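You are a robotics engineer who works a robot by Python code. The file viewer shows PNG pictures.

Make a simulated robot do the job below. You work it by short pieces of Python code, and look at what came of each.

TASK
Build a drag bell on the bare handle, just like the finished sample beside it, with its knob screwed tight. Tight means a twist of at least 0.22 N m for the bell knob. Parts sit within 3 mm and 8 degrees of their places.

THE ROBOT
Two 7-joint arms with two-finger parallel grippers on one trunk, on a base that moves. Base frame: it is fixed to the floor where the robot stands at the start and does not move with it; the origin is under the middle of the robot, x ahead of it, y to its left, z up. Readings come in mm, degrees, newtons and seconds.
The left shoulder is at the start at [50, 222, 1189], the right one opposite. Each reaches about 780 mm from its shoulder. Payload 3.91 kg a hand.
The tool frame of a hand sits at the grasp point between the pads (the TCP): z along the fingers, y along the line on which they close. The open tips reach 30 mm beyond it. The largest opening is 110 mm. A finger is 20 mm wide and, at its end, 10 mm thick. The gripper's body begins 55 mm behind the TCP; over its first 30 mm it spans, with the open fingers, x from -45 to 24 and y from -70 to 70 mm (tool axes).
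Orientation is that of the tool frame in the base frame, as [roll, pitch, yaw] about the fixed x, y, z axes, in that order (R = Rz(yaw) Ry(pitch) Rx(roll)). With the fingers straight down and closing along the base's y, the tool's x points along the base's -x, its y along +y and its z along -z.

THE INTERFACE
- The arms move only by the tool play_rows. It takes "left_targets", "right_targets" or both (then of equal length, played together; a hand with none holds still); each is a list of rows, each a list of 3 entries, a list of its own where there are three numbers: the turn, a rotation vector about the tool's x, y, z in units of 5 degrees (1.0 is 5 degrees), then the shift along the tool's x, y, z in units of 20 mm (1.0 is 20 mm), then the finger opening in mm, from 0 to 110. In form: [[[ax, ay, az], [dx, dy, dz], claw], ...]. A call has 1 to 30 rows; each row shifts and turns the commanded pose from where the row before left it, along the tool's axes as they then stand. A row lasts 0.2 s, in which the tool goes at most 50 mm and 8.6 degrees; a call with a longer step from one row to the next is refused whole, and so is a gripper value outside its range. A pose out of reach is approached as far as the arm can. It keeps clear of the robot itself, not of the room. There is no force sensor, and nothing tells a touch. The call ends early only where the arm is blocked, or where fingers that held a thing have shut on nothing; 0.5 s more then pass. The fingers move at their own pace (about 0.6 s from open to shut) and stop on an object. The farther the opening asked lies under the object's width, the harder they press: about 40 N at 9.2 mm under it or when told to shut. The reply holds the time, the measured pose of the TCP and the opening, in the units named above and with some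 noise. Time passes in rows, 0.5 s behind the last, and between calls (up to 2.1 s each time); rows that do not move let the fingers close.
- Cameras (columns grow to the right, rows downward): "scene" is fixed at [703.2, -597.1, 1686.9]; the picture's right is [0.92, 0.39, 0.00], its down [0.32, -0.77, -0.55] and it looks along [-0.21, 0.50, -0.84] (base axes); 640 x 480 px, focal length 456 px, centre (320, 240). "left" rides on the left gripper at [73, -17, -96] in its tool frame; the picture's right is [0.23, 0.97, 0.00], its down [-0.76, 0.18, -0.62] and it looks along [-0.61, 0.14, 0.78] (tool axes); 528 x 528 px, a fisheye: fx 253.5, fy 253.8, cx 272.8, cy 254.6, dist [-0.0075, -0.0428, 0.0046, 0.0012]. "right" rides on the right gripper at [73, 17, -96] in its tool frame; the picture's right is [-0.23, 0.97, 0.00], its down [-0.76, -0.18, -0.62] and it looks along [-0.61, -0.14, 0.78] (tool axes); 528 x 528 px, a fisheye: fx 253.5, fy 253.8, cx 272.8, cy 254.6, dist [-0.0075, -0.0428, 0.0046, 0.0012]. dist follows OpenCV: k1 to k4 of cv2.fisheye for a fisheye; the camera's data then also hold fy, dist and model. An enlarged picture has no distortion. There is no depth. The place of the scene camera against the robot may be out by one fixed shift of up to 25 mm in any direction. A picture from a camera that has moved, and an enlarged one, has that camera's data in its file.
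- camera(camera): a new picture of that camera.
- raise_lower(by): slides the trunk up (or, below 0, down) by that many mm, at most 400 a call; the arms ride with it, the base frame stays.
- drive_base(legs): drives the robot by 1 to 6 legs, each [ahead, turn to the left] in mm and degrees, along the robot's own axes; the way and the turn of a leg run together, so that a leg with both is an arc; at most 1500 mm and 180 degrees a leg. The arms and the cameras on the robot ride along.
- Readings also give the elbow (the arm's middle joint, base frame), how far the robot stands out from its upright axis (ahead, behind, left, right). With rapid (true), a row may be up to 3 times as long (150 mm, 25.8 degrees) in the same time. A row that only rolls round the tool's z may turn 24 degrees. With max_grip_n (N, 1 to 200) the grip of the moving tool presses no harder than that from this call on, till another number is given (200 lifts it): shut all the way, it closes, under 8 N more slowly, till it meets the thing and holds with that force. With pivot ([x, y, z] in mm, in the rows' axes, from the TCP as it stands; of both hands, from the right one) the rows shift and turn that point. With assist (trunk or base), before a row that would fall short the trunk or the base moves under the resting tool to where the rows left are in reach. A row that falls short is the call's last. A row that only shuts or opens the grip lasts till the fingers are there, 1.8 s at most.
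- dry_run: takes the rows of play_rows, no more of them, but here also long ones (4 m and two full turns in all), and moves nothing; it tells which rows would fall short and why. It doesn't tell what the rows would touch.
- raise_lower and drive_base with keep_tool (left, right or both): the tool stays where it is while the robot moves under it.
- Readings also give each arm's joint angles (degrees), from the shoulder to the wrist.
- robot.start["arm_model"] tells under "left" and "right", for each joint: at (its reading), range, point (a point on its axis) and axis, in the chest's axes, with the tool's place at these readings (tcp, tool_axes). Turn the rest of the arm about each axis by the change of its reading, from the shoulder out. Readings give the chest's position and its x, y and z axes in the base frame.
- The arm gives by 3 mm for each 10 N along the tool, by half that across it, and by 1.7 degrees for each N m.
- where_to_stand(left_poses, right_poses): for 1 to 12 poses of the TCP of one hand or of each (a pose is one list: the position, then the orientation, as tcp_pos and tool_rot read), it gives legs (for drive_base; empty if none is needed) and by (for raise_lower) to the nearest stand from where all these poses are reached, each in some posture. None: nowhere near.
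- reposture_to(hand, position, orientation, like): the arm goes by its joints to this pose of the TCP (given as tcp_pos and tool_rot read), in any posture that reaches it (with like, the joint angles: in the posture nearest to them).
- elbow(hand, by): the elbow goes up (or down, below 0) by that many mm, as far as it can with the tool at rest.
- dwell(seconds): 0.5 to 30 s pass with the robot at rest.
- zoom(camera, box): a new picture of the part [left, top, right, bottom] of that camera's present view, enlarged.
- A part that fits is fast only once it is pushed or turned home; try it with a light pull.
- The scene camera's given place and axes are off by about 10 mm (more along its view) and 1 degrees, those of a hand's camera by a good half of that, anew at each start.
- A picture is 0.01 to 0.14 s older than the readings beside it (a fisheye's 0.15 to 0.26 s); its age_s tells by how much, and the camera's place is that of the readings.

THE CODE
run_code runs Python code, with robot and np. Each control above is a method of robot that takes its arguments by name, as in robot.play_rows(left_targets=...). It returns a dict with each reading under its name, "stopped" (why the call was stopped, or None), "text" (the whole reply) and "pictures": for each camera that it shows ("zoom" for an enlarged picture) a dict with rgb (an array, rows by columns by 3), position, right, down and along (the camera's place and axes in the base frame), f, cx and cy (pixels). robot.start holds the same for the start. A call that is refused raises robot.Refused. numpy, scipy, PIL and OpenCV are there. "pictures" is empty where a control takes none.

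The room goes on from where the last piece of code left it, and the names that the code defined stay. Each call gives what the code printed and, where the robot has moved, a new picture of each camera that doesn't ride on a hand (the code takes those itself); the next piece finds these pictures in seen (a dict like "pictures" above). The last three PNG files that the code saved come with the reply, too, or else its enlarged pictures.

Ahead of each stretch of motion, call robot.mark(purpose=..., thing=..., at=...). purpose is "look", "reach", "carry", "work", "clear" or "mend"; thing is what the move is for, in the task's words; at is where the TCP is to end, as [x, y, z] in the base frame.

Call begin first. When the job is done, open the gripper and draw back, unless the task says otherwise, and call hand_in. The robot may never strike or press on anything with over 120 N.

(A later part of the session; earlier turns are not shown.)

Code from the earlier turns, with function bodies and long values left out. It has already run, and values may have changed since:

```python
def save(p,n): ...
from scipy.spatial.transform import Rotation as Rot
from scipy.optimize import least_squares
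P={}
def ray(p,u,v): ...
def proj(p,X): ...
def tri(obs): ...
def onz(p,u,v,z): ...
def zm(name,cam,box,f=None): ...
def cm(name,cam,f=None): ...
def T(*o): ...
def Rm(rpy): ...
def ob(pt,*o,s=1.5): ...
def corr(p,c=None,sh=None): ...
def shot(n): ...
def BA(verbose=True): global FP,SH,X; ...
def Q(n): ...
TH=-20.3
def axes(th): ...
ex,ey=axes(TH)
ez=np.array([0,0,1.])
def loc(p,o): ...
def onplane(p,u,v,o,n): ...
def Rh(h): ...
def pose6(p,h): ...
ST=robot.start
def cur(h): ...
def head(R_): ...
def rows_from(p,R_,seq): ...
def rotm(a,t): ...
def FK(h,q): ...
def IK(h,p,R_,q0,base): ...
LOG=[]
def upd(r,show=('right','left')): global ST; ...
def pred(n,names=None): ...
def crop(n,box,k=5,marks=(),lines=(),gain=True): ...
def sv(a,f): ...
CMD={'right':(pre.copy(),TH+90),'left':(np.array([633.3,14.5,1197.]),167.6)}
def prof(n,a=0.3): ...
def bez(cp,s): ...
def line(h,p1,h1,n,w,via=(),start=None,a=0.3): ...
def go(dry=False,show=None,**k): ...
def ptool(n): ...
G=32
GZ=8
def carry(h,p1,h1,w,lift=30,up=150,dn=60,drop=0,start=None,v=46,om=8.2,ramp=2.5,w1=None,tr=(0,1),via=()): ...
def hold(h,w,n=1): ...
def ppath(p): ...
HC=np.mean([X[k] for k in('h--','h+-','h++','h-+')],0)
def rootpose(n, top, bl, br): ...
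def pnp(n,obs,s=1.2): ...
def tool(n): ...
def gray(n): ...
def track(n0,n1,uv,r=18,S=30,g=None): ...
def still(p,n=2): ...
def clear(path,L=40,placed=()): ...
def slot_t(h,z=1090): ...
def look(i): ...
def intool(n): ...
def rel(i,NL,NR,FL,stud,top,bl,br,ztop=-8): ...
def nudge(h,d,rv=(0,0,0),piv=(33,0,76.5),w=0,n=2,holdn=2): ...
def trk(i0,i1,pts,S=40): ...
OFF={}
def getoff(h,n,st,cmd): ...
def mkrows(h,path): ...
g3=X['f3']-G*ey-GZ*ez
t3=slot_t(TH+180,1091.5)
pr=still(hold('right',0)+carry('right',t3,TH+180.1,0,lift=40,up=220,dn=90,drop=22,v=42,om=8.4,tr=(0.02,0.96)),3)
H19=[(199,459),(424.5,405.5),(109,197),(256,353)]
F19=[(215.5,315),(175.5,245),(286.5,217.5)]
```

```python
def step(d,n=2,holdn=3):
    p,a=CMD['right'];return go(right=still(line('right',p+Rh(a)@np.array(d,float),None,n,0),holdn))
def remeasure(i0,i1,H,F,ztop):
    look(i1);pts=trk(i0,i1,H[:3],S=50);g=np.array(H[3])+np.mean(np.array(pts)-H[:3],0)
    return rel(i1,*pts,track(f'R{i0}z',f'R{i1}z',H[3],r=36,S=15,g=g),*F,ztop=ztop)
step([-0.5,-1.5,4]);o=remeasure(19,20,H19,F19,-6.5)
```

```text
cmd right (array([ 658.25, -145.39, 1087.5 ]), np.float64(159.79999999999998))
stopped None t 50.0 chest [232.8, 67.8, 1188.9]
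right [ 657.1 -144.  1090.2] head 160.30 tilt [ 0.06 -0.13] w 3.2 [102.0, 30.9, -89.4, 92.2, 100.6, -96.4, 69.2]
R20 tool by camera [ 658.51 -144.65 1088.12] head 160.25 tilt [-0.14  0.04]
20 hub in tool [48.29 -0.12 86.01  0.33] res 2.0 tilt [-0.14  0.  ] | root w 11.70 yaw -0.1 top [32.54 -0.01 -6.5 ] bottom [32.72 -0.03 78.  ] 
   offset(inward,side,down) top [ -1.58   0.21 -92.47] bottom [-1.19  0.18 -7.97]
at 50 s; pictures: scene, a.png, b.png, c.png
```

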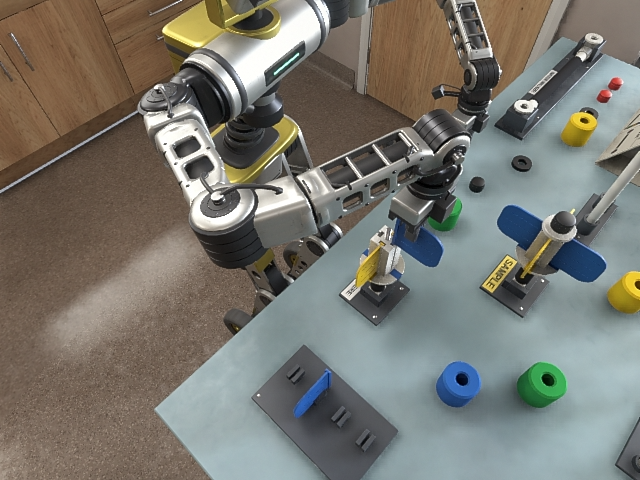

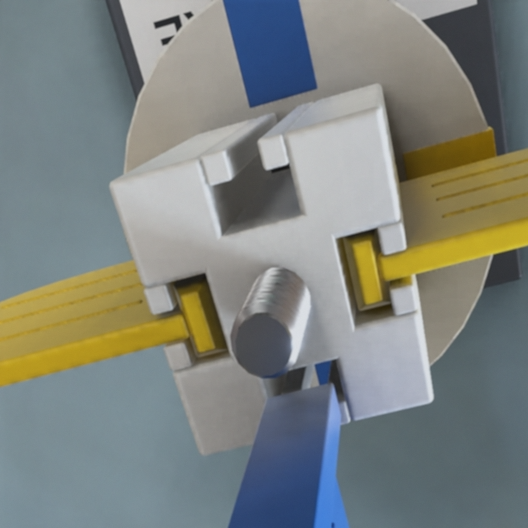

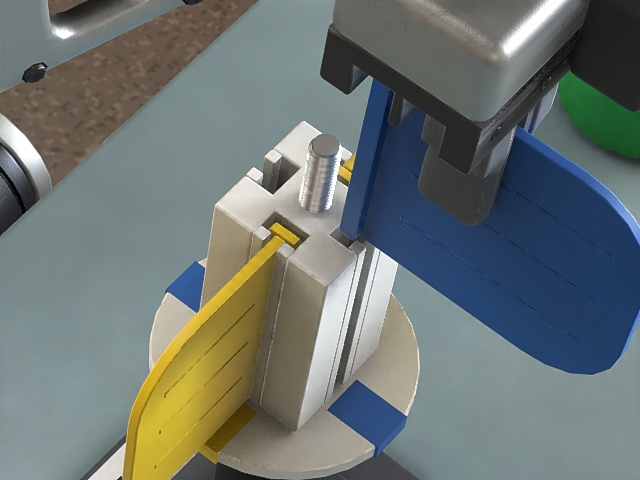

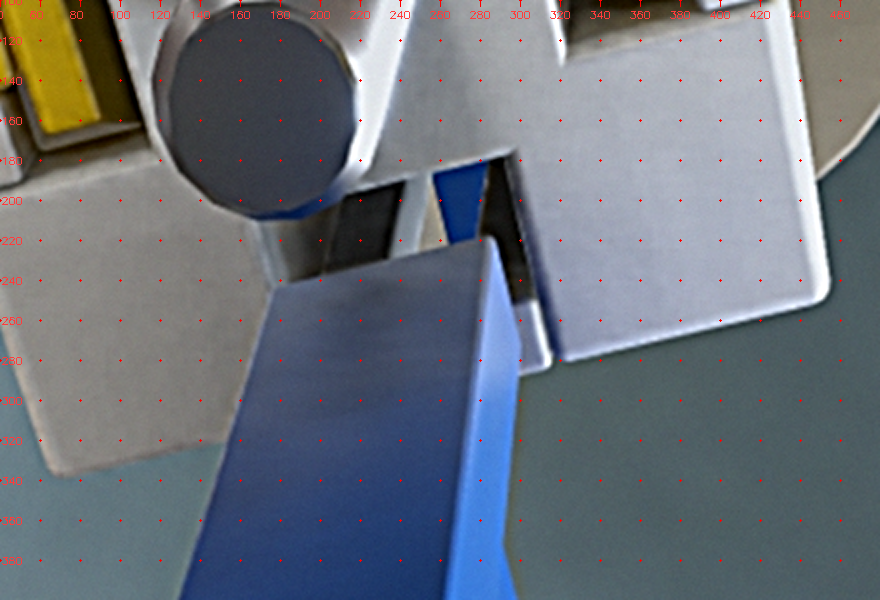

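```python
def enter(dx,dy,dz=7):
    p,a=CMD['right'];t=p+Rh(a)@np.array([dx,dy,0.])
    return go(right=still([(t-dz*k*ez,a,0) for k in(.04,.22,.65,1)],2))
enter(0.7,0);o=remeasure(19,21,H19,F19,-6.5)
```

```text
cmd right (array([ 657.59, -145.15, 1080.5 ]), np.float64(159.79999999999998))
stopped None t 51.3 chest [232.9, 67.8, 1188.9]
right [ 656.8 -143.3 1082.2] head 160.30 tilt [ 0.06 -0.13] w 3.2 [101.3, 31.2, -89.7, 93.1, 100.0, -95.6, 69.7]
R21 tool by camera [ 657.56 -144.44 1081.98] head 160.16 tilt [-0.06 -0.07]
21 hub in tool [46.26 -0.05 79.09  0.43] res 1.6 tilt [-0.03  0.09] | root w 11.70 yaw -0.1 top [32.54 -0.01 -6.5 ] bottom [32.72 -0.03 78.  ] 
   offset(inward,side,down) top [  0.63   0.27 -85.58] bottom [ 0.86  0.12 -1.08]
at 51 s; pictures: scene, a.png, b.png, c.png
```

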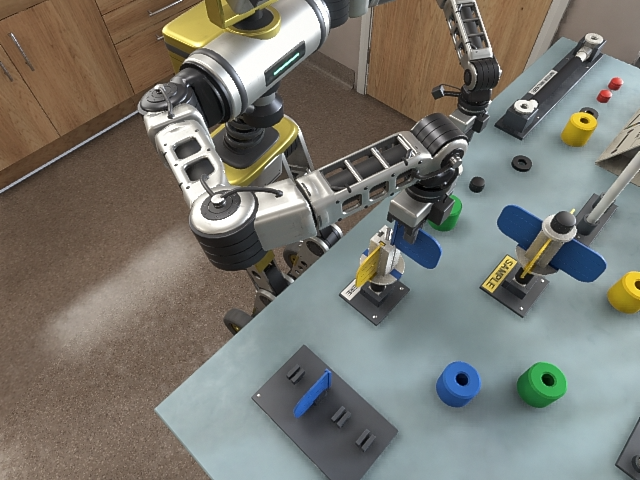

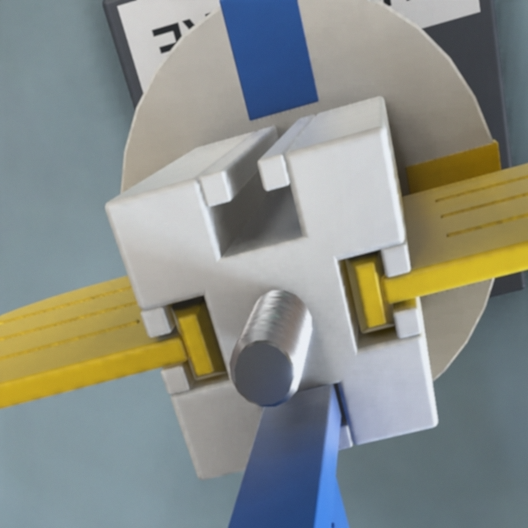

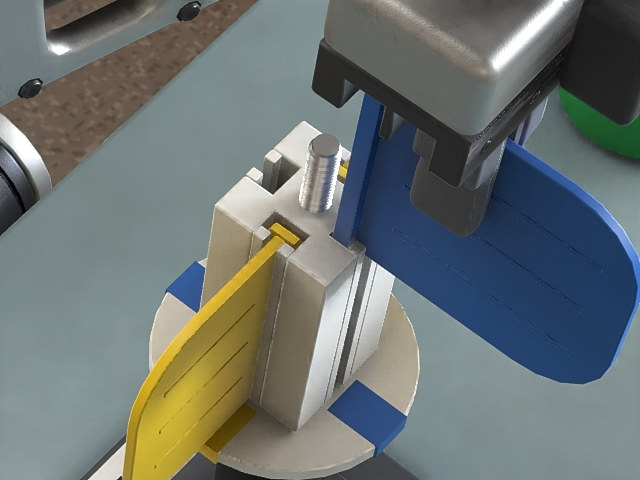

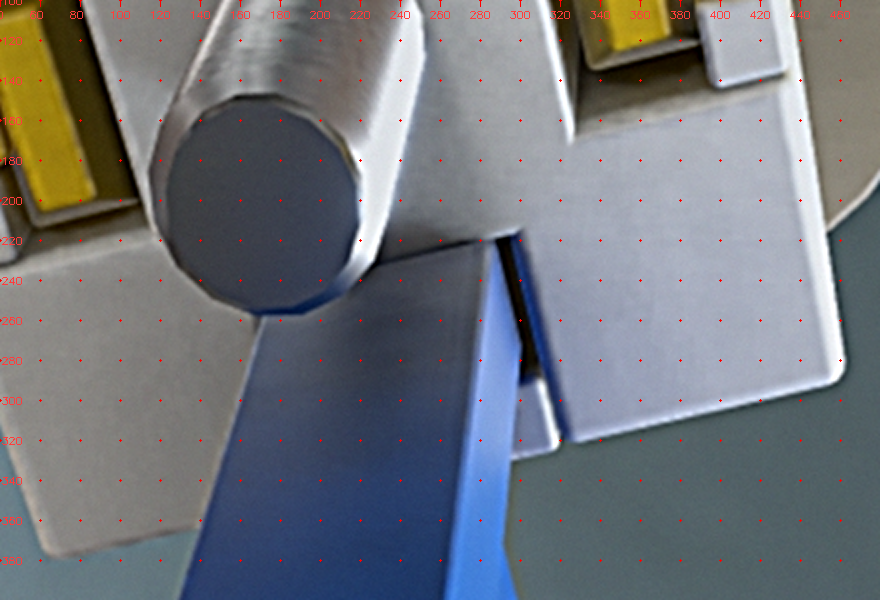

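```python
off3=getoff('right','R21',ST,CMD['right']);print(off3[0],np.degrees(off3[1]))
R_=Rh(CMD['right'][1]);t=CMD['right'][0]-0.3*R_[:,0];t[2]=992.3
go(right=still(line('right',t,None,9,0),2))
cm('R22','right');ptool('R22');zm('R22z','right',[140,85,320,265],'a.png');z=zm('S22','scene',[335,215,455,305],'b.png')
```

```text
[-0.41  1.28  1.59] [-0.1   0.    0.43]
cmd right (array([ 657.87, -145.25,  992.3 ]), np.float64(159.79999999999998))
stopped None t 53.6 chest [231.1, 67.1, 1188.3]
right [ 658.  -143.6  997.6] head 160.20 tilt [-0.03 -0.09] w 3.2 [93.2, 31.7, -94.6, 94.8, 92.6, -87.0, 70.3]
R22 tool by camera [ 657.98 -144.28  997.56] head 160.24 tilt [-0.15 -0.03]
at 54 s; pictures: scene, a.png, b.png
```

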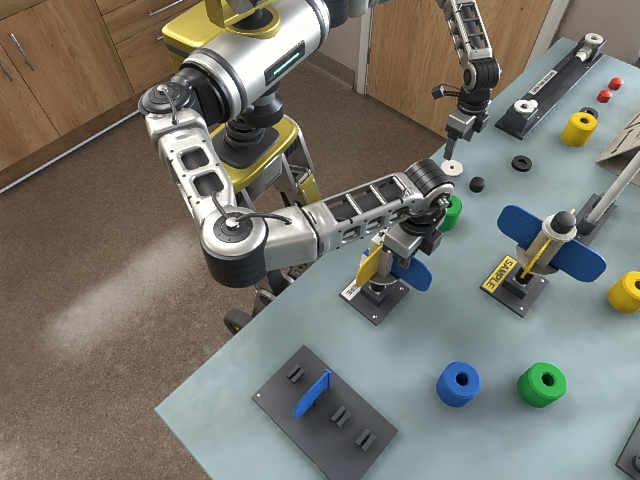

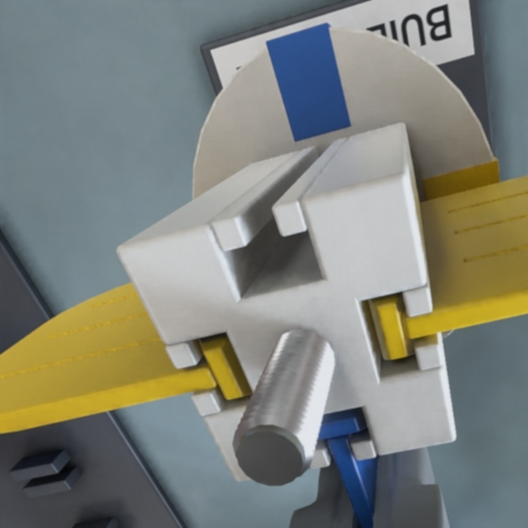

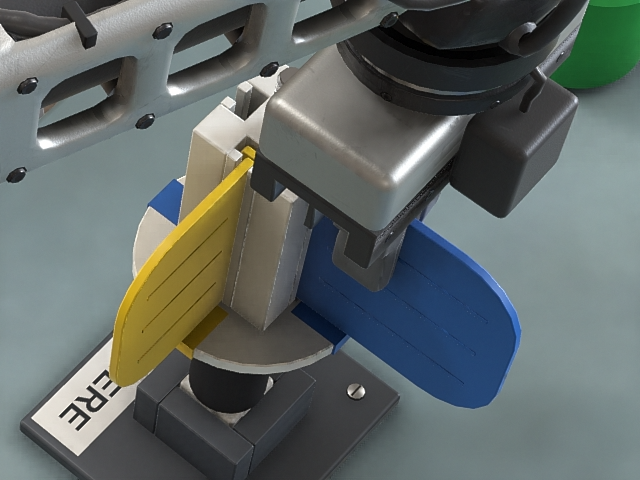

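```python
OFF['right']=(off3[0]*0.8,off3[1]*0.9)
g2=X['f2']-G*ey-GZ*ez+0.5*ex
pr=still(hold('right',26)+carry('right',g2,TH+90.1,26,lift=52,up=60,dn=100,drop=50,v=42,om=8.4),2);ppath(pr)
if go(dry=True,right=pr):
    robot.mark(purpose='reach',thing='second blue fin',at=g2.tolist())
    go(right=pr);OFF.clear()
    cm('R23','right');ptool('R23');zm('R23t','right',[190,130,330,290],'a.png');zm('S23','scene',[325,205,455,302],'b.png')
t4=slot_t(TH,1091.5)
pr=still(hold('right',0)+carry('right',t4,TH+360.1,0,lift=45,up=230,dn=90,drop=22,v=42,om=8.5,tr=(0.04,0.98)),3);ppath(pr)
clear(pr,60,[(-2,2,-86,86,1003),(0,105,-2,2,1003),(-10,190,-290,-230,812)]);print(len(pr))
```

```text
[[48, -1, 992, 160, 26], [48, -1, 1001, 160, 26], [48, -1, 1025, 160, 26], [48, -11, 1060, 158, 26], [50, -40, 1064, 151, 26], [51, -65, 1061, 143, 26], [52, -90, 1055, 135, 26], [54, -114, 1048, 127, 26], [55, -137, 1038, 119, 26], [56, -160, 1027, 111, 26], [57, -182, 1015, 103, 26], [58, -203, 1000, 95, 26], [59, -222, 984, 87, 26], [60, -239, 965, 79, 26], [61, -253, 940, 72, 26], [61, -257, 902, 70, 26], [61, -257, 877, 70, 26], [61, -257, 869, 70, 26], [61, -257, 869, 70, 26], [61, -257, 869, 70, 26]]
right_targets 20 max step 38.38106039167043 turn 7.963778306547663
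every row is in reach
cmd right (array([ 581.75, -389.42,  868.99]), 69.8)
stopped None t 58.0 chest [231.6, 66.9, 1188.4]
right [ 581.2 -389.2  871.3] head 69.70 tilt [ 0.09 -0.03] w 26.0 [82.2, 64.5, -104.0, 91.9, 85.6, -69.1, 126.5]
R23 tool by camera [ 581.98 -390.47  869.94] head 69.60 tilt [ 0.12 -0.12]
[[61, -257, 869, 70, 0], [61, -257, 877, 70, 0], [61, -257, 903, 70, 0], [60, -255, 942, 71, 0], [59, -252, 966, 79, 0], [58, -249, 979, 87, 0], [57, -246, 990, 96, 0], [55, -243, 1001, 104, 0], [54, -239, 1011, 113, 0], [52, -235, 1022, 121, 0], [50, -230, 1032, 130, 0], [47, -225, 1042, 138, 0], [45, -219, 1051, 147, 0], [42, -213, 1060, 155, 0], [40, -206, 1069, 163, 0], [37, -199, 1078, 172, 0], [34, -192, 1086, 180, 0], [30, -184, 1094, 189, 0], [27, -176, 1101, 197, 0], [24, -168, 1108, 206, 0], [20, -160, 1115, 214, 0], [16, -151, 1121, 223, 0], [12, -142, 1127, 231, 0], [8, -132, 1132, 240, 0], [4, -123, 1136, 248, 0], [0, -113, 1141, 257, 0], [-4, -103, 1144, 265, 0], [-8, -93, 1148, 274, 0], [-13, -83, 1150, 282, 0], [-17, -73, 1152, 291, 0], [-21, -62, 1153, 299, 0], [-26, -52, 1154, 307, 0], [-30, -41, 1153, 316, 0], [-35, -31, 1151, 324, 0], [-40, -18, 1145, 333, 0], [-47, -2, 1125, 340, 0], [-48, 0, 1100, 340, 0], [-48, 0, 1092, 340, 0], [-48, 0, 1092, 340, 0], [-48, 0, 1092, 340, 0], [-48, 0, 1092, 340, 0]]
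[(224, 0), (224, 0), (224, 0), (222, 9), (218, 49), (215, 72), (213, 85), (211, 96), (210, 107), (209, 118), (208, 126), (207, 125), (206, 124), (205, 123), (203, 122), (198, 118), (186, 110), (171, 100), (153, 88), (136, 76), (118, 64), (102, 55), (86, 50), (73, 49), (62, 49), (56, 52), (54, 56), (54, 60), (56, 64), (62, 66), (67, 68), (66, 69), (59, 68), (50, 66), (36, 61), (12, 40), (6, 15), (7, 7), (7, 7), (7, 7), (7, 7)]
41
at 58 s; pictures: scene, a.png, b.png
```

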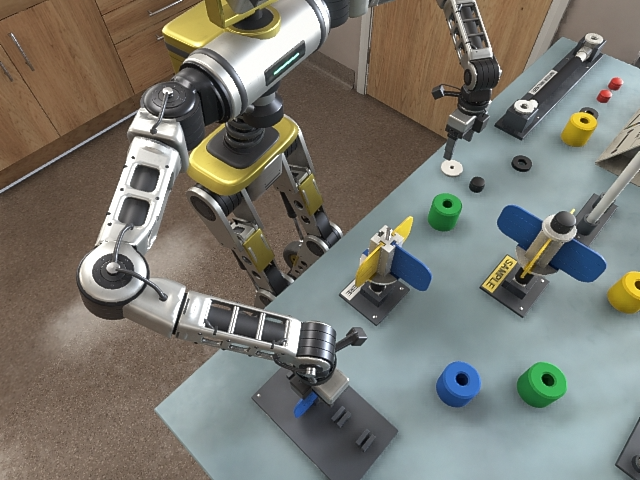

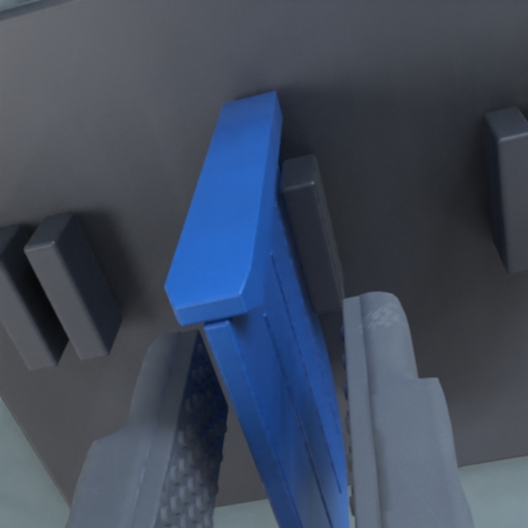

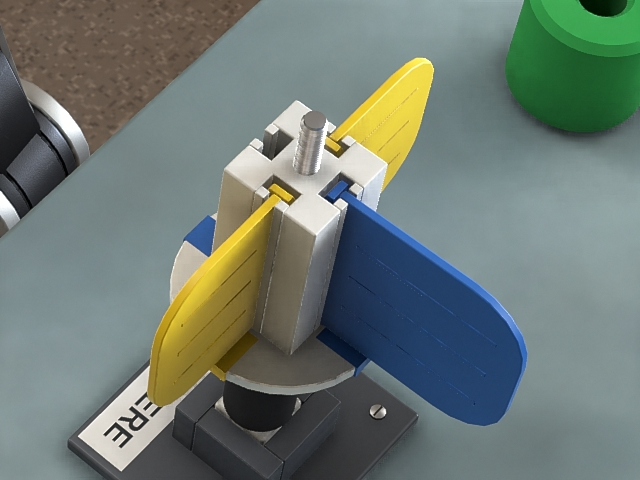

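```python
pr=still(hold('right',0)+carry('right',t4,TH+360.1,0,lift=45,up=230,dn=90,drop=24,v=42,om=13.4,tr=(0.04,0.96)),1);print(len(pr))
clear(pr,60,[(-2,2,-86,86,1003),(0,105,-2,2,1003),(-10,190,-290,-230,812)])
if len(pr)<=30 and go(dry=True,right=pr):
    robot.mark(purpose='carry',thing='second blue fin',at=(t4-96*ez).tolist())
    go(right=pr,rapid=True);upd(robot.dwell(seconds=0.5),('right',));look(24)
    sv(np.hstack([crop('R24z',(90,160,460,490),2),crop('R24t',(150,80,300,410),2)]),'a.png')
```

```text
28
[(224, 0), (224, 0), (224, 0), (222, 9), (217, 49), (213, 78), (211, 95), (209, 112), (208, 127), (207, 126), (206, 124), (197, 118), (175, 103), (148, 85), (122, 66), (96, 52), (75, 49), (61, 49), (57, 54), (57, 61), (62, 66), (70, 69), (61, 70), (42, 65), (12, 40), (6, 15), (7, 7), (7, 7)]
right_targets 28 max step 39.62899364010829 turn 13.227621421674806
every row is in reach
cmd right (array([ 568.73, -111.53, 1091.5 ]), 339.8)
stopped None t 64.1 chest [231.6, 66.8, 1188.6]
right [ 566.7 -112.4 1091.6] head -20.20 tilt [0.03 0.09] w 3.1 [100.5, 35.8, -83.3, 114.6, 103.3, -97.9, -91.9]
stopped None t 64.6 chest [231.6, 66.9, 1188.6]
right [ 566.8 -112.4 1091.8] head -20.30 tilt [-0. -0.] w 3.1 [100.5, 35.8, -83.3, 114.6, 103.3, -98.0, -91.8]
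R24 tool by camera [ 568.68 -112.45 1091.7 ] head -20.37 tilt [-0.01 -0.02]
at 65 s; pictures: scene, b.png, c.png, a.png
```

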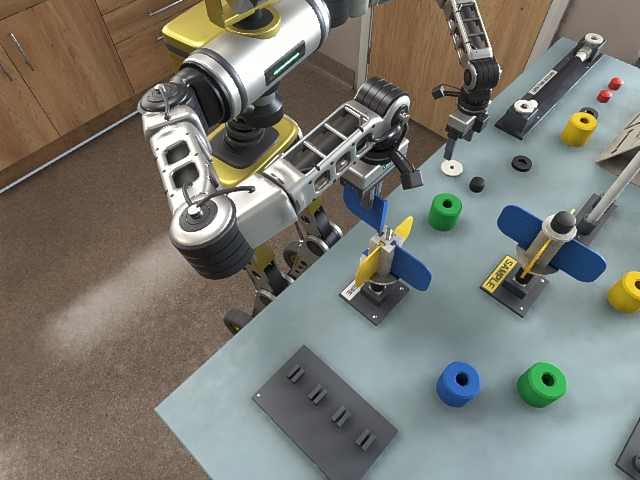

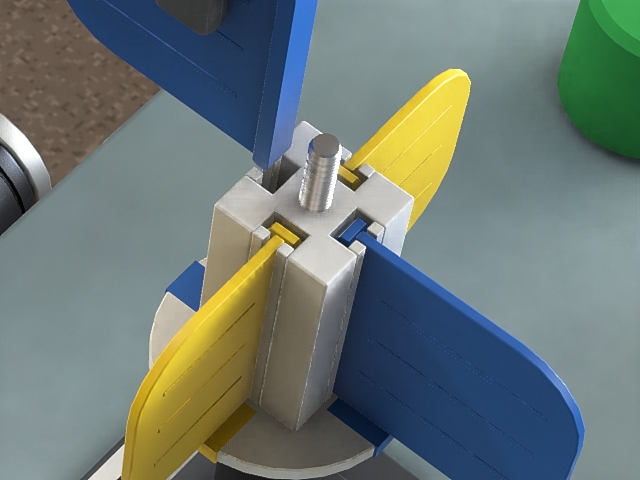

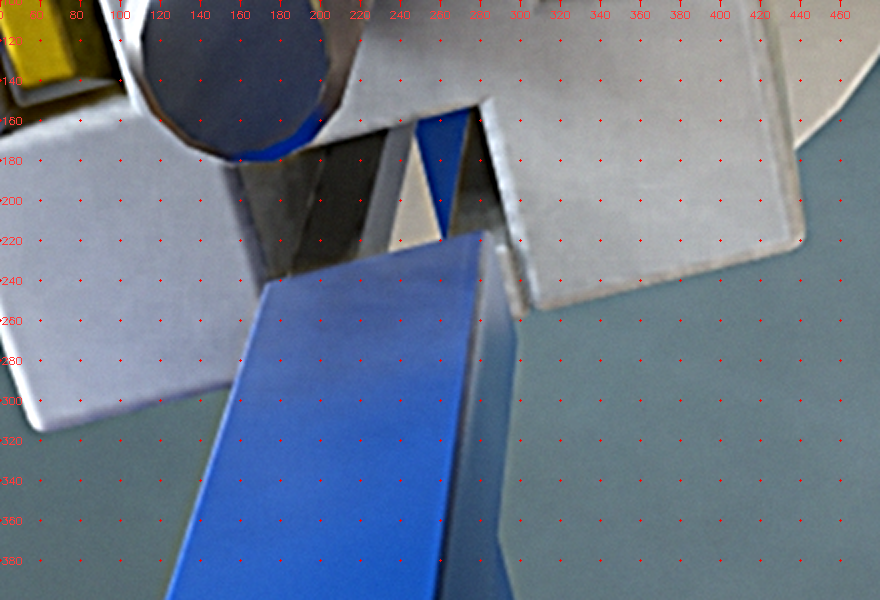

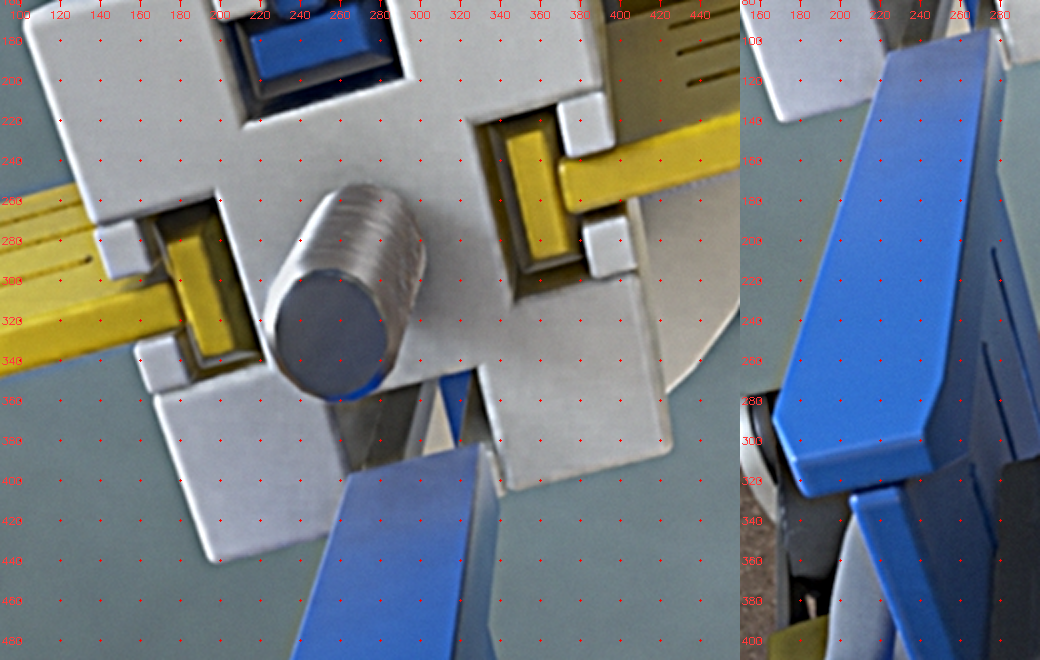

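```python
H24=[(195,441),(425.5,385),(103,174),(254,328)];F24=[(211,312),(172,241),(283.5,214)]
print(np.linalg.norm(onz(intool('R24t'),166.5,289,-4)-onz(intool('R24t'),250.5,270,-4)))
o=rel(24,*H24,*F24,ztop=-7)
assert np.abs(o[:2]).max()<4
sh=lambda e,k:-np.sign(e)*max(0,abs(e)-k)
step([sh(o[0],0.7),sh(o[1],0.3),-o[2]-8]);o=remeasure(24,25,H24,F24,-7)
```

```text
11.45631759907451
24 hub in tool [50.06 -1.3  89.65 -0.35] res 1.7 tilt [ 0.01 -0.03] | root w 11.69 yaw 0.2 top [33.37 -0.3  -7.  ] bottom [33.27 -0.18 77.5 ] 
   offset(inward,side,down) top [ -2.29   0.85 -96.65] bottom [ -2.39   1.01 -12.15]
cmd right (array([ 570.57, -111.46, 1087.35]), np.float64(339.8))
stopped None t 65.7 chest [231.6, 66.9, 1188.6]
right [ 570.3 -111.9 1087.2] head -20.20 tilt [-0. -0.] w 3.1 [100.1, 35.4, -83.6, 114.2, 102.6, -97.6, -92.0]
R25 tool by camera [ 571.81 -111.46 1088.79] head -20.31 tilt [-0.03  0.07]
25 hub in tool [47.99  0.58 85.77 -0.38] res 2.0 tilt [0.06 0.05] | root w 11.69 yaw 0.2 top [33.37 -0.3  -7.  ] bottom [33.27 -0.18 77.5 ] 
   offset(inward,side,down) top [ -0.12  -0.89 -92.79] bottom [-0.3  -0.85 -8.29]
at 66 s; pictures: scene, a.png, b.png, c.png
```

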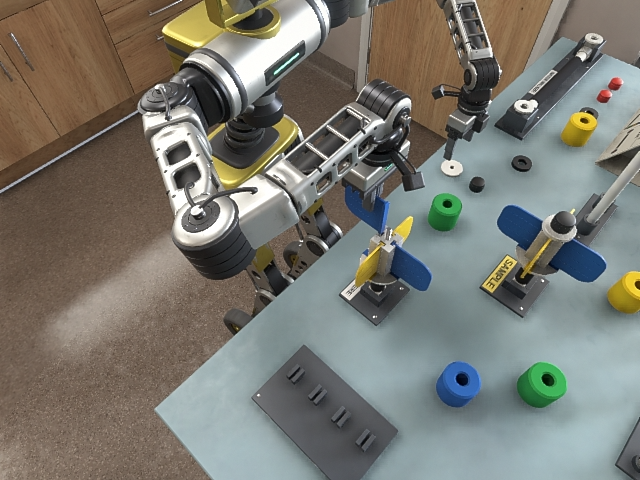

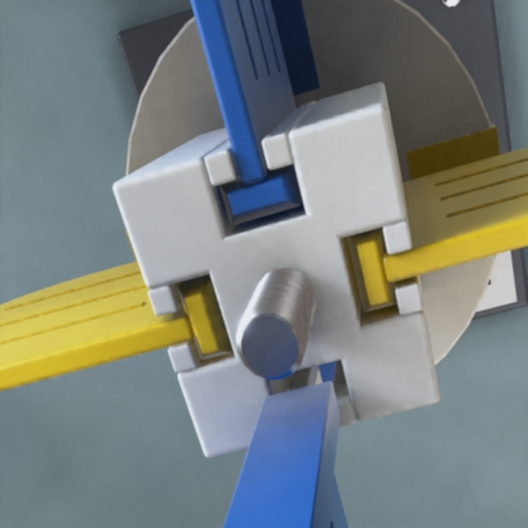

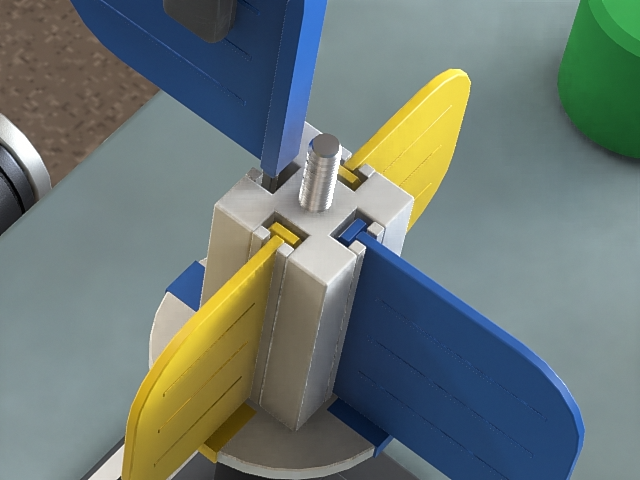

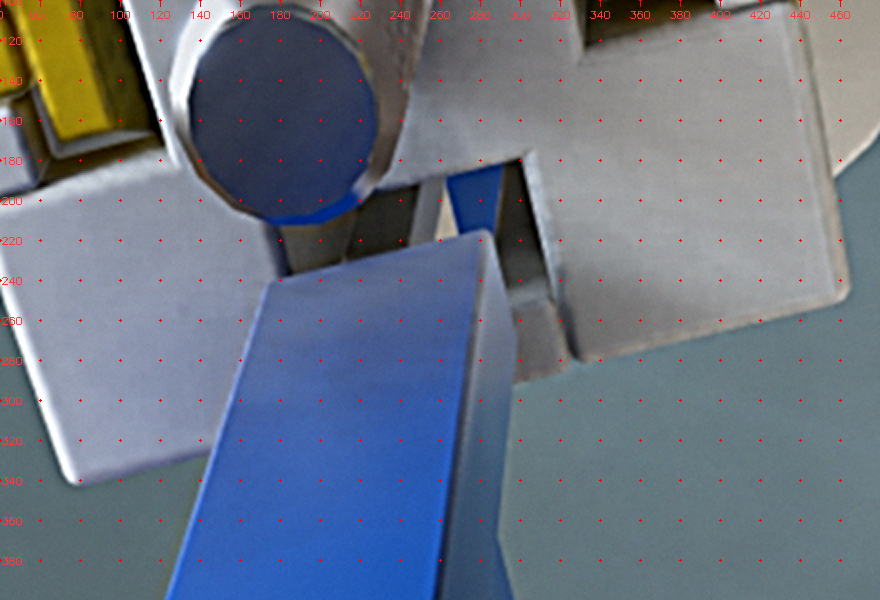

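```python
enter(0,0.4);o=remeasure(24,26,H24,F24,-7)
```

```text
cmd right (array([ 570.43, -111.83, 1080.35]), np.float64(339.8))
stopped None t 67.0 chest [232.3, 68.9, 1189.1]
right [ 570.3 -111.8 1081.7] head -20.30 tilt [ 0.09 -0.03] w 3.1 [99.3, 35.6, -84.1, 114.6, 101.7, -97.0, -91.9]
R26 tool by camera [ 571.48 -111.41 1079.49] head -20.45 tilt [ 0.07 -0.05]
26 hub in tool [47.49 -0.08 78.56 -0.38] res 2.2 tilt [-0.08 -0.03] | root w 11.69 yaw 0.2 top [33.37 -0.3  -7.  ] bottom [33.27 -0.18 77.5 ] 
   offset(inward,side,down) top [  0.16  -0.35 -85.54] bottom [ 0.18 -0.2  -1.04]
at 67 s; pictures: scene, a.png, b.png, c.png
```

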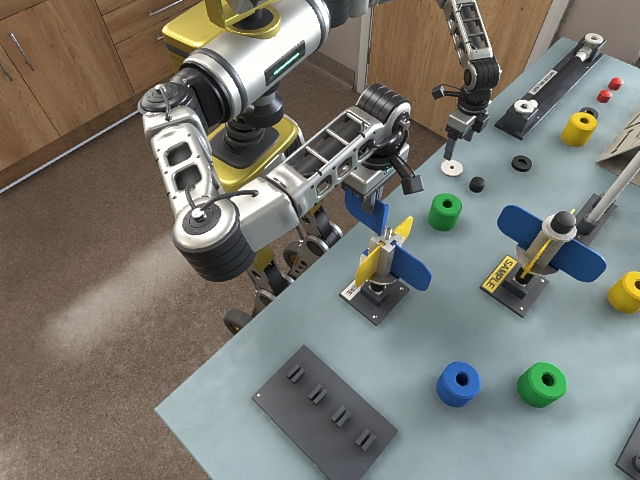

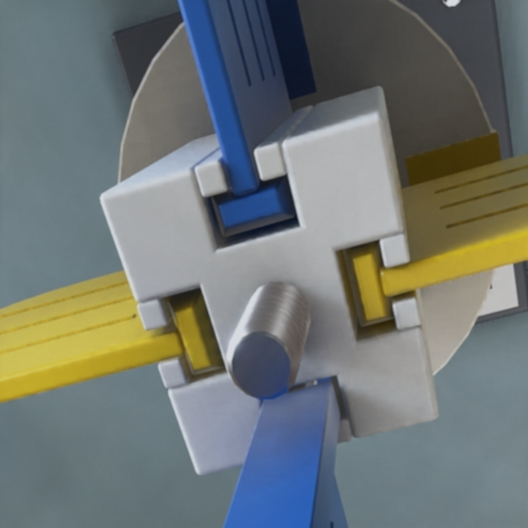

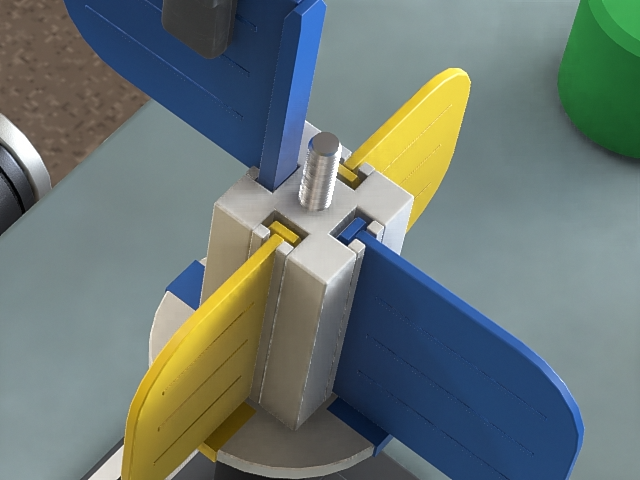

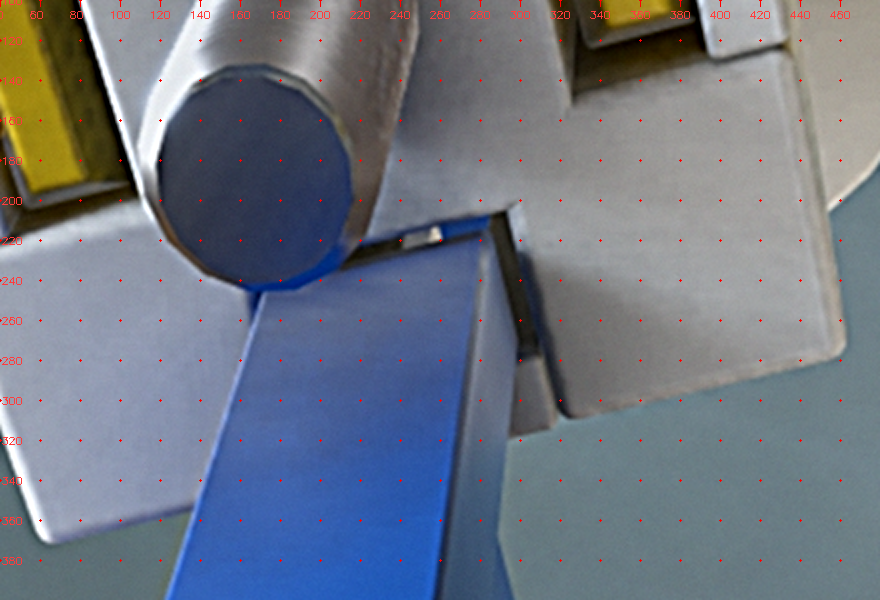

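```python
t=CMD['right'][0].copy();t[2]=992.7
go(right=still(line('right',t,None,9,0),2),show=('right','left'))
cm('R27','right');ptool('R27');zm('R27z','right',[140,85,320,265],'a.png');zm('S27','scene',[325,205,455,302],'b.png')
zm('L3cap','left',[205,135,335,290],'c.png');ptool('L3cap');pred('L3cap')
```

```text
cmd right (array([ 570.43, -111.83,  992.7 ]), np.float64(339.8))
stopped None t 69.3 chest [231.8, 67.9, 1188.6]
right [ 571.  -112.3  996.9] head -20.20 tilt [ 0.09 -0.03] w 3.1 [90.6, 36.4, -91.3, 116.6, 90.0, -88.9, -91.9]
left [675.2 304.1 888.2] head 160.10 tilt [0.13 0.06] w 80.0 [89.1, 69.6, -110.9, 110.6, 81.6, -69.8, 35.0]
R27 tool by camera [ 572.85 -112.76  995.32] head -20.39 tilt [ 0.14 -0.04]
L3cap tool by camera [675.67 304.98 888.45] head 160.07 tilt [-0.04  0.03]
L3cap {'cap': (293.2, 187.4), 'knob': (190.3, 457.6)}
at 69 s; pictures: scene, a.png, b.png, c.png
```

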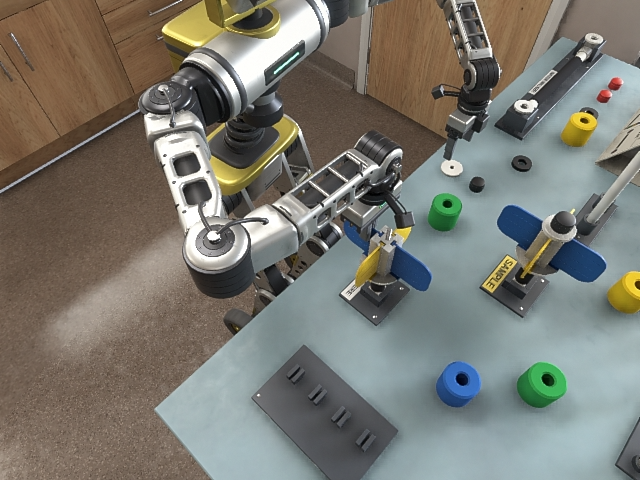

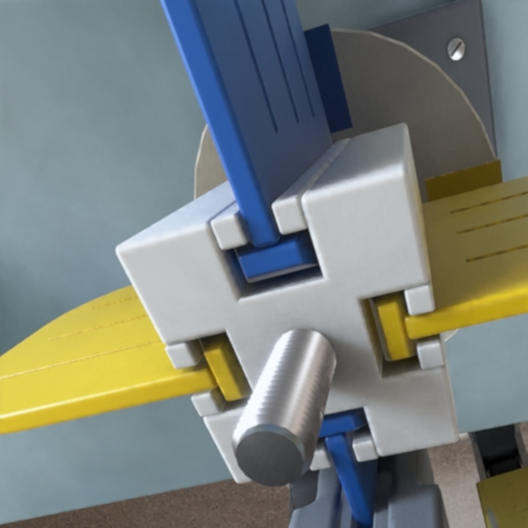

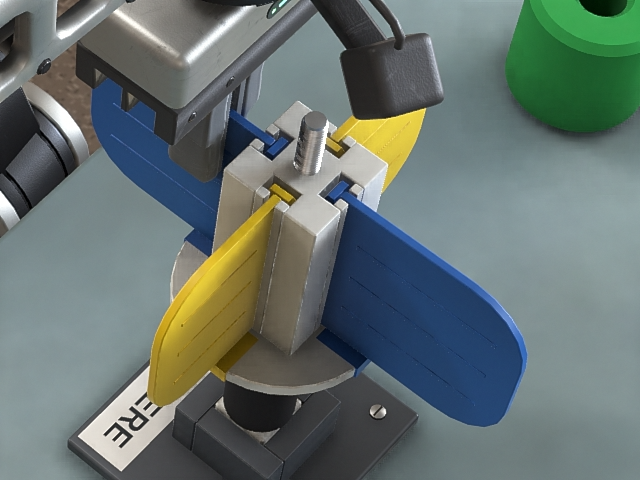

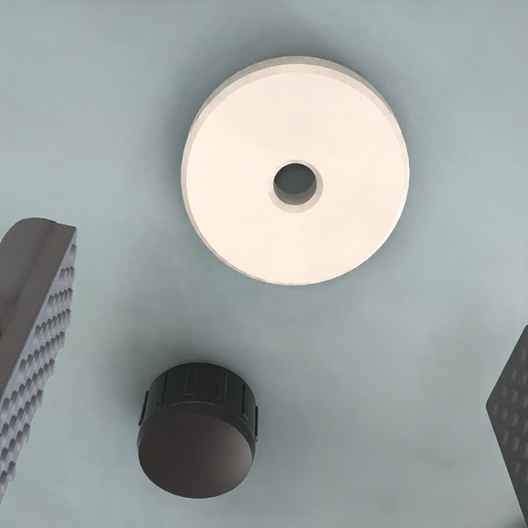

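```python
ob('cap',('L3cap',295.5,186.5))
BA(False);print(X['cap'],X['stud'],X['lab--'],X['knob'])
zm('S28k','scene',[432,145,502,198])
sv(np.hstack([crop('L3cap',(170,45,420,300),2),crop('L3cap',(120,340,290,510),3)]),'a.png');save(P['S28k'],'b.png')
zm('S28s','scene',[533,203,593,248],'c.png')
```

```text
cost 32.39296452338832 FP [ 9.68  0.74 29.06]
scene [-15.19  -3.59 -11.16   0.74  -0.6    0.15] [1.39 1.9  1.87 0.11 0.09 0.06]
left [-4.94 -3.78  0.42  0.15  0.53 -0.24] [0.38 1.18 1.51 0.09 0.09 0.08]
right [ 4.82 -9.1  -0.35 -0.12 -0.19 -0.13] [0.31 1.17 1.51 0.08 0.08 0.07]
fing [ 0.8  -0.5  -0.4  -6.06 -4.71 -0.28 -2.72  3.64  3.07 -0.94  1.97 -0.56 -2.53  0.92 -3.2   0.93 -0.23 -5.15 -2.16 -1.9  -0.38  1.89  0.34  2.22]
[677.46 306.5  789.52] [ 613.42 -127.48 1032.9 ] [ 540.71 -159.49  787.78] [750.83 268.12 805.45]
at 69 s; pictures: a.png, b.png, c.png
```

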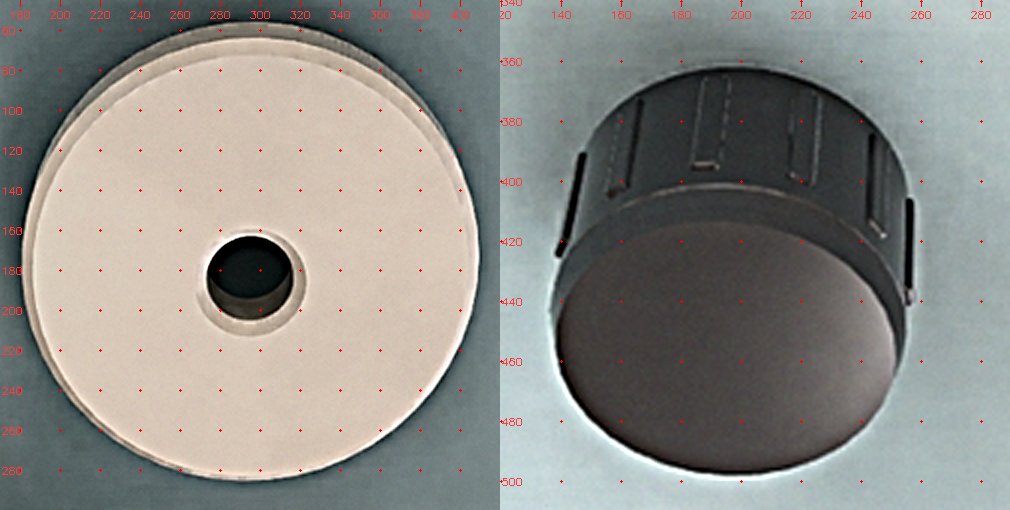

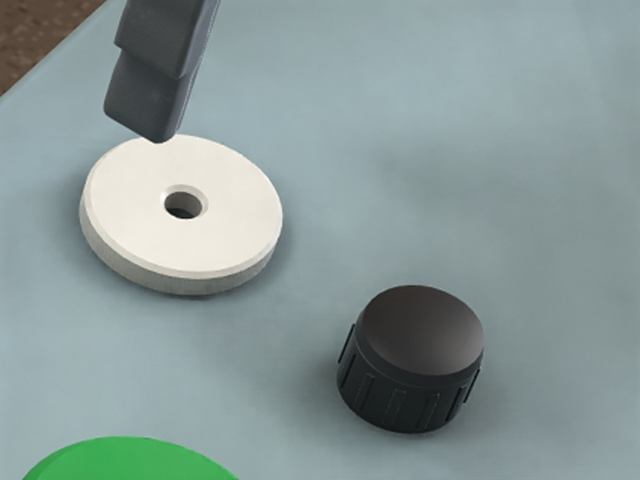

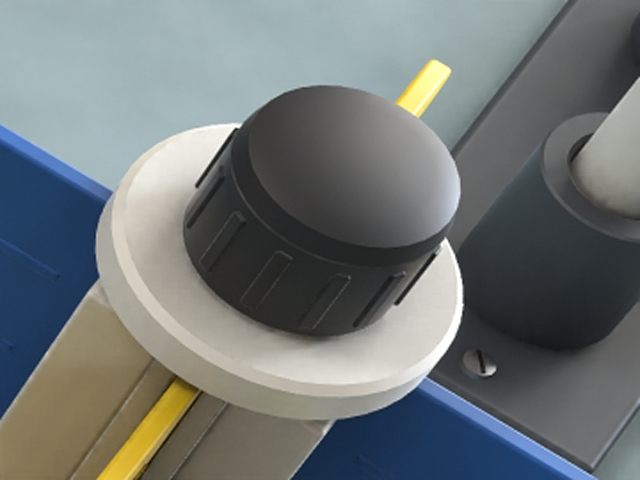

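```python
def circ_res(q,pts,c,z,r): return [np.linalg.norm(onz(q,u,v,z)[:2]-c)-r for u,v in pts]
qL,qS=Q('L3cap'),Q('S28k')
def f(x):
    c=x[:2];zt,zb,R1,R2,zm_=x[2:]
    return np.r_[circ_res(qL,[(297,71.5),(186,182),(296,284),(407,175)],c,zt,R1),circ_res(qL,[(297,63),(180.5,178),(409.5,172)],c,zm_,R2),circ_res(qL,[(297,55.5),(240,70),(360,74)],c,zb,R2),
      circ_res(qS,[(185,272),(90,195),(180,134.5)],c,zt,R1),circ_res(qS,[(185,279),(282.5,212)],c,zm_,R2),circ_res(qS,[(183,295),(79,214)],c,zb,R2),
      onz(qL,295.5,186.5,zt)[:2]-c,onz(qS,184,202,zt)[:2]-c]
so=least_squares(f,[677,306,789,780,26,28,787]);print('cap',so.x,so.fun)
print('hole',np.linalg.norm(onz(qL,273,184,788)-onz(qL,316.5,183,788)),np.linalg.norm(onz(qL,267.5,187,789.5)-onz(qL,323.5,186,789.5)),'stud',np.linalg.norm(onz(Q('R10z'),220,450,1032)-onz(Q('R10z'),295,450,1032)))
CAP=so.x
def f(x):
    c=x[:2];zt,zb,R1,R2,zm_=x[2:]
    return np.r_[circ_res(qL,[(192,413.5),(139,452),(197,497.5),(252,456)],c,zt,R1),circ_res(qL,[(193,401),(136.5,444),(255.5,448)],c,zm_,R2),circ_res(qL,[(197,361.5),(160,374),(240,377)],c,zb,R2),
      circ_res(qS,[(424,375),(361,327),(417,285),(484,335)],c,zt,R1),circ_res(qS,[(420,389),(354,338)],c,zm_,R2),circ_res(qS,[(405,433),(336,380)],c,zb,R2)]
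so=least_squares(f,[750,268,805,780,16,18,801]);print('knob',so.x,so.fun);KN=so.x
print('plate edge',[loc(onplane(Q('R1hub'),u,v,onz(Q('R1hub'),39,108,787.6),ex),HC) for u,v in[(39,108),(42,103)]])
```

```text
cap [677.54 306.54 789.32 780.9   27.78  29.13 787.73] [-0.09 -0.03  0.08  0.32  0.02  0.14 -0.17 -0.04  0.09  0.12  0.05 -0.17 -0.16 -0.04 -0.06 -0.03 -0.04 -0.04 -0.04 -0.12  0.08]
hole 11.083709042890648 14.192721703880302 stud 9.019208548936469
knob [751.97 268.96 804.46 780.35  16.99  18.05 799.91] [-0.17 -0.17 -0.25  0.03 -0.2   0.11 -0.06  0.24  0.08 -0.11 -0.01  0.22  0.12  0.23  0.2  -0.04 -0.13 -0.09]
plate edge [array([-59.06, -59.48, 787.6 ]), array([-59.06, -57.08, 775.97])]
at 69 s; pictures: none, as the robot has not moved
```

```python
park=np.array([465,-290,1090.])
pr=hold('right',30)+carry('right',park,CMD['right'][1],30,lift=50,up=45,dn=0,drop=0,v=42)
assert go(dry=True,right=pr)
robot.mark(purpose='clear',thing='second blue fin',at=park.tolist())
go(right=pr)
pL_,RL_=tool('L3cap');CMD['left']=(pL_,160.07)
gc=np.array([CAP[0],CAP[1],812.5])
pl=still(line('left',gc,None,6,72),2)
assert go(dry=True,left=pl)
robot.mark(purpose='reach',thing='white cap',at=gc.tolist())
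go(left=pl)
zm('L4cap','left',[170,150,400,340],'a.png');ptool('L4cap');pred('L4cap');zm('S29','scene',[325,205,455,302],'b.png');zm('S29k','scene',[420,135,500,195],'c.png')
```

```text
right_targets 10 max step 41.64034788212688 turn 0.0
every row is in reach
cmd right (array([ 465., -290., 1090.]), 339.8)
stopped None t 72.0 chest [232.3, 67.7, 1188.3]
right [ 463.6 -290.7 1091.7] head -20.40 tilt [0.13 0.06] w 30.0 [99.3, 79.2, -78.5, 130.8, 105.1, -104.2, -118.5]
left_targets 8 max step 18.096841977361432 turn 0.0
every row is in reach
cmd left (array([677.54, 306.54, 812.5 ]), np.float64(160.07))
stopped None t 73.8 chest [231.5, 67.5, 1188.4]
left [676.7 305.  819. ] head 159.90 tilt [-0.14 -0.38] w 72.2 [79.7, 65.1, -112.7, 103.3, 77.6, -59.9, 34.7]
L4cap tool by camera [678.06 306.09 818.92] head 159.94 tilt [-0.27 -0.46]
L4cap {'cap': (246.6, 232.5), 'knob': (159.7, 440.4), 'ring': (463.3, 520.0)}
at 74 s; pictures: scene, a.png, b.png, c.png
```

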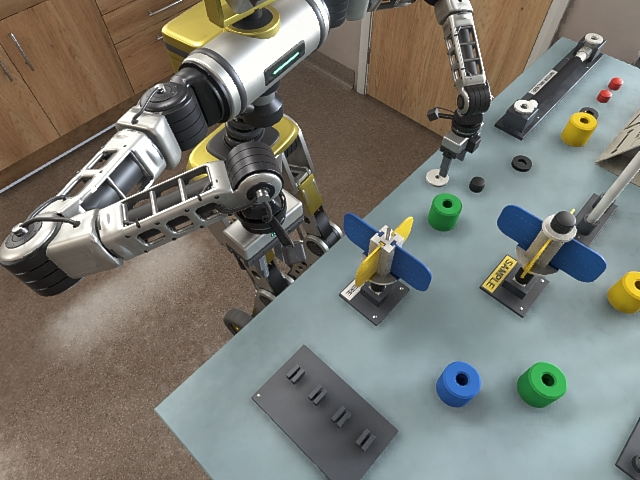

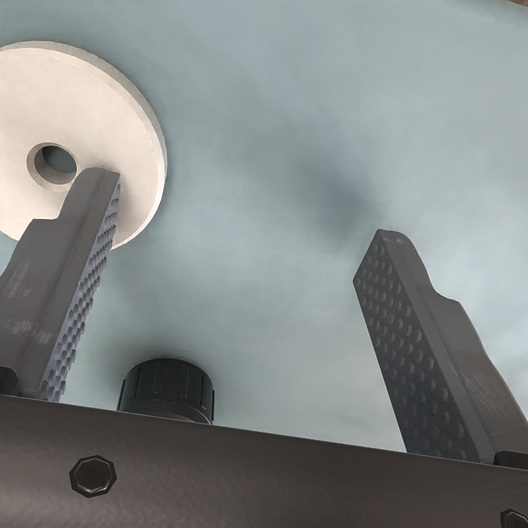

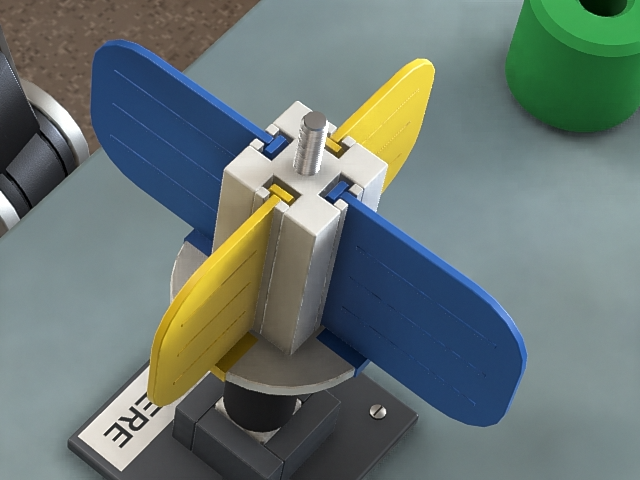

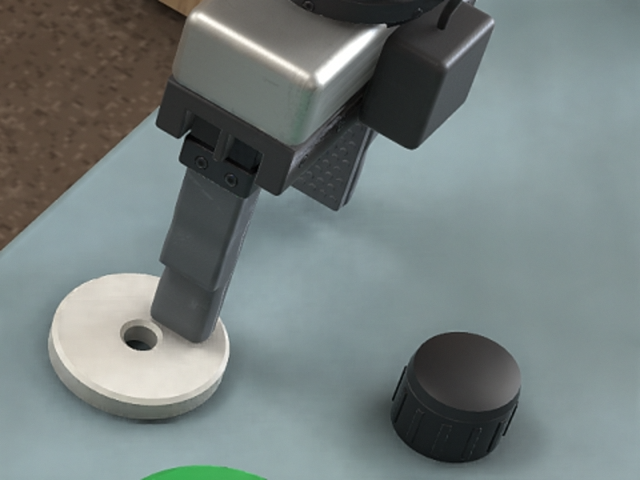

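```python
c1=onz(Q('L4cap'),54,167,789.3);c2=onz(Q('S29k'),141,335,789.3);print(c1,c2)
print('knob',onz(Q('S29k'),463,372,804.5))
t=np.array([c1[0],c1[1],838.])
pl=still(carry('left',t,160.07,80,lift=16,up=12,dn=0,drop=0,v=22,ramp=2),2)
assert go(dry=True,left=pl)
robot.mark(purpose='mend',thing='white cap',at=t.tolist())
go(left=pl)
zm('L5cap','left',[170,130,400,340],'a.png');ptool('L5cap');print(proj(Q('L5cap'),c1));zm('S30k','scene',[410,135,500,202],'c.png')
```

```text
[651.97 257.93 789.3 ] [650.77 258.62 789.3 ]
knob [751.03 268.29 804.5 ]
left_targets 8 max step 18.516335919917164 turn 0.0
every row is in reach
cmd left (array([651.97, 257.93, 838.  ]), 160.07)
stopped None t 75.5 chest [232.6, 66.7, 1189.9]
left [654.7 256.7 838.4] head 159.90 tilt [-0.03  0.22] w 79.7 [81.9, 61.0, -112.8, 111.3, 74.1, -64.1, 47.2]
L5cap tool by camera [654.29 257.16 837.24] head 159.98 tilt [0.04 0.09]
[[243.65 225.78]]
at 76 s; pictures: scene, a.png, c.png
```

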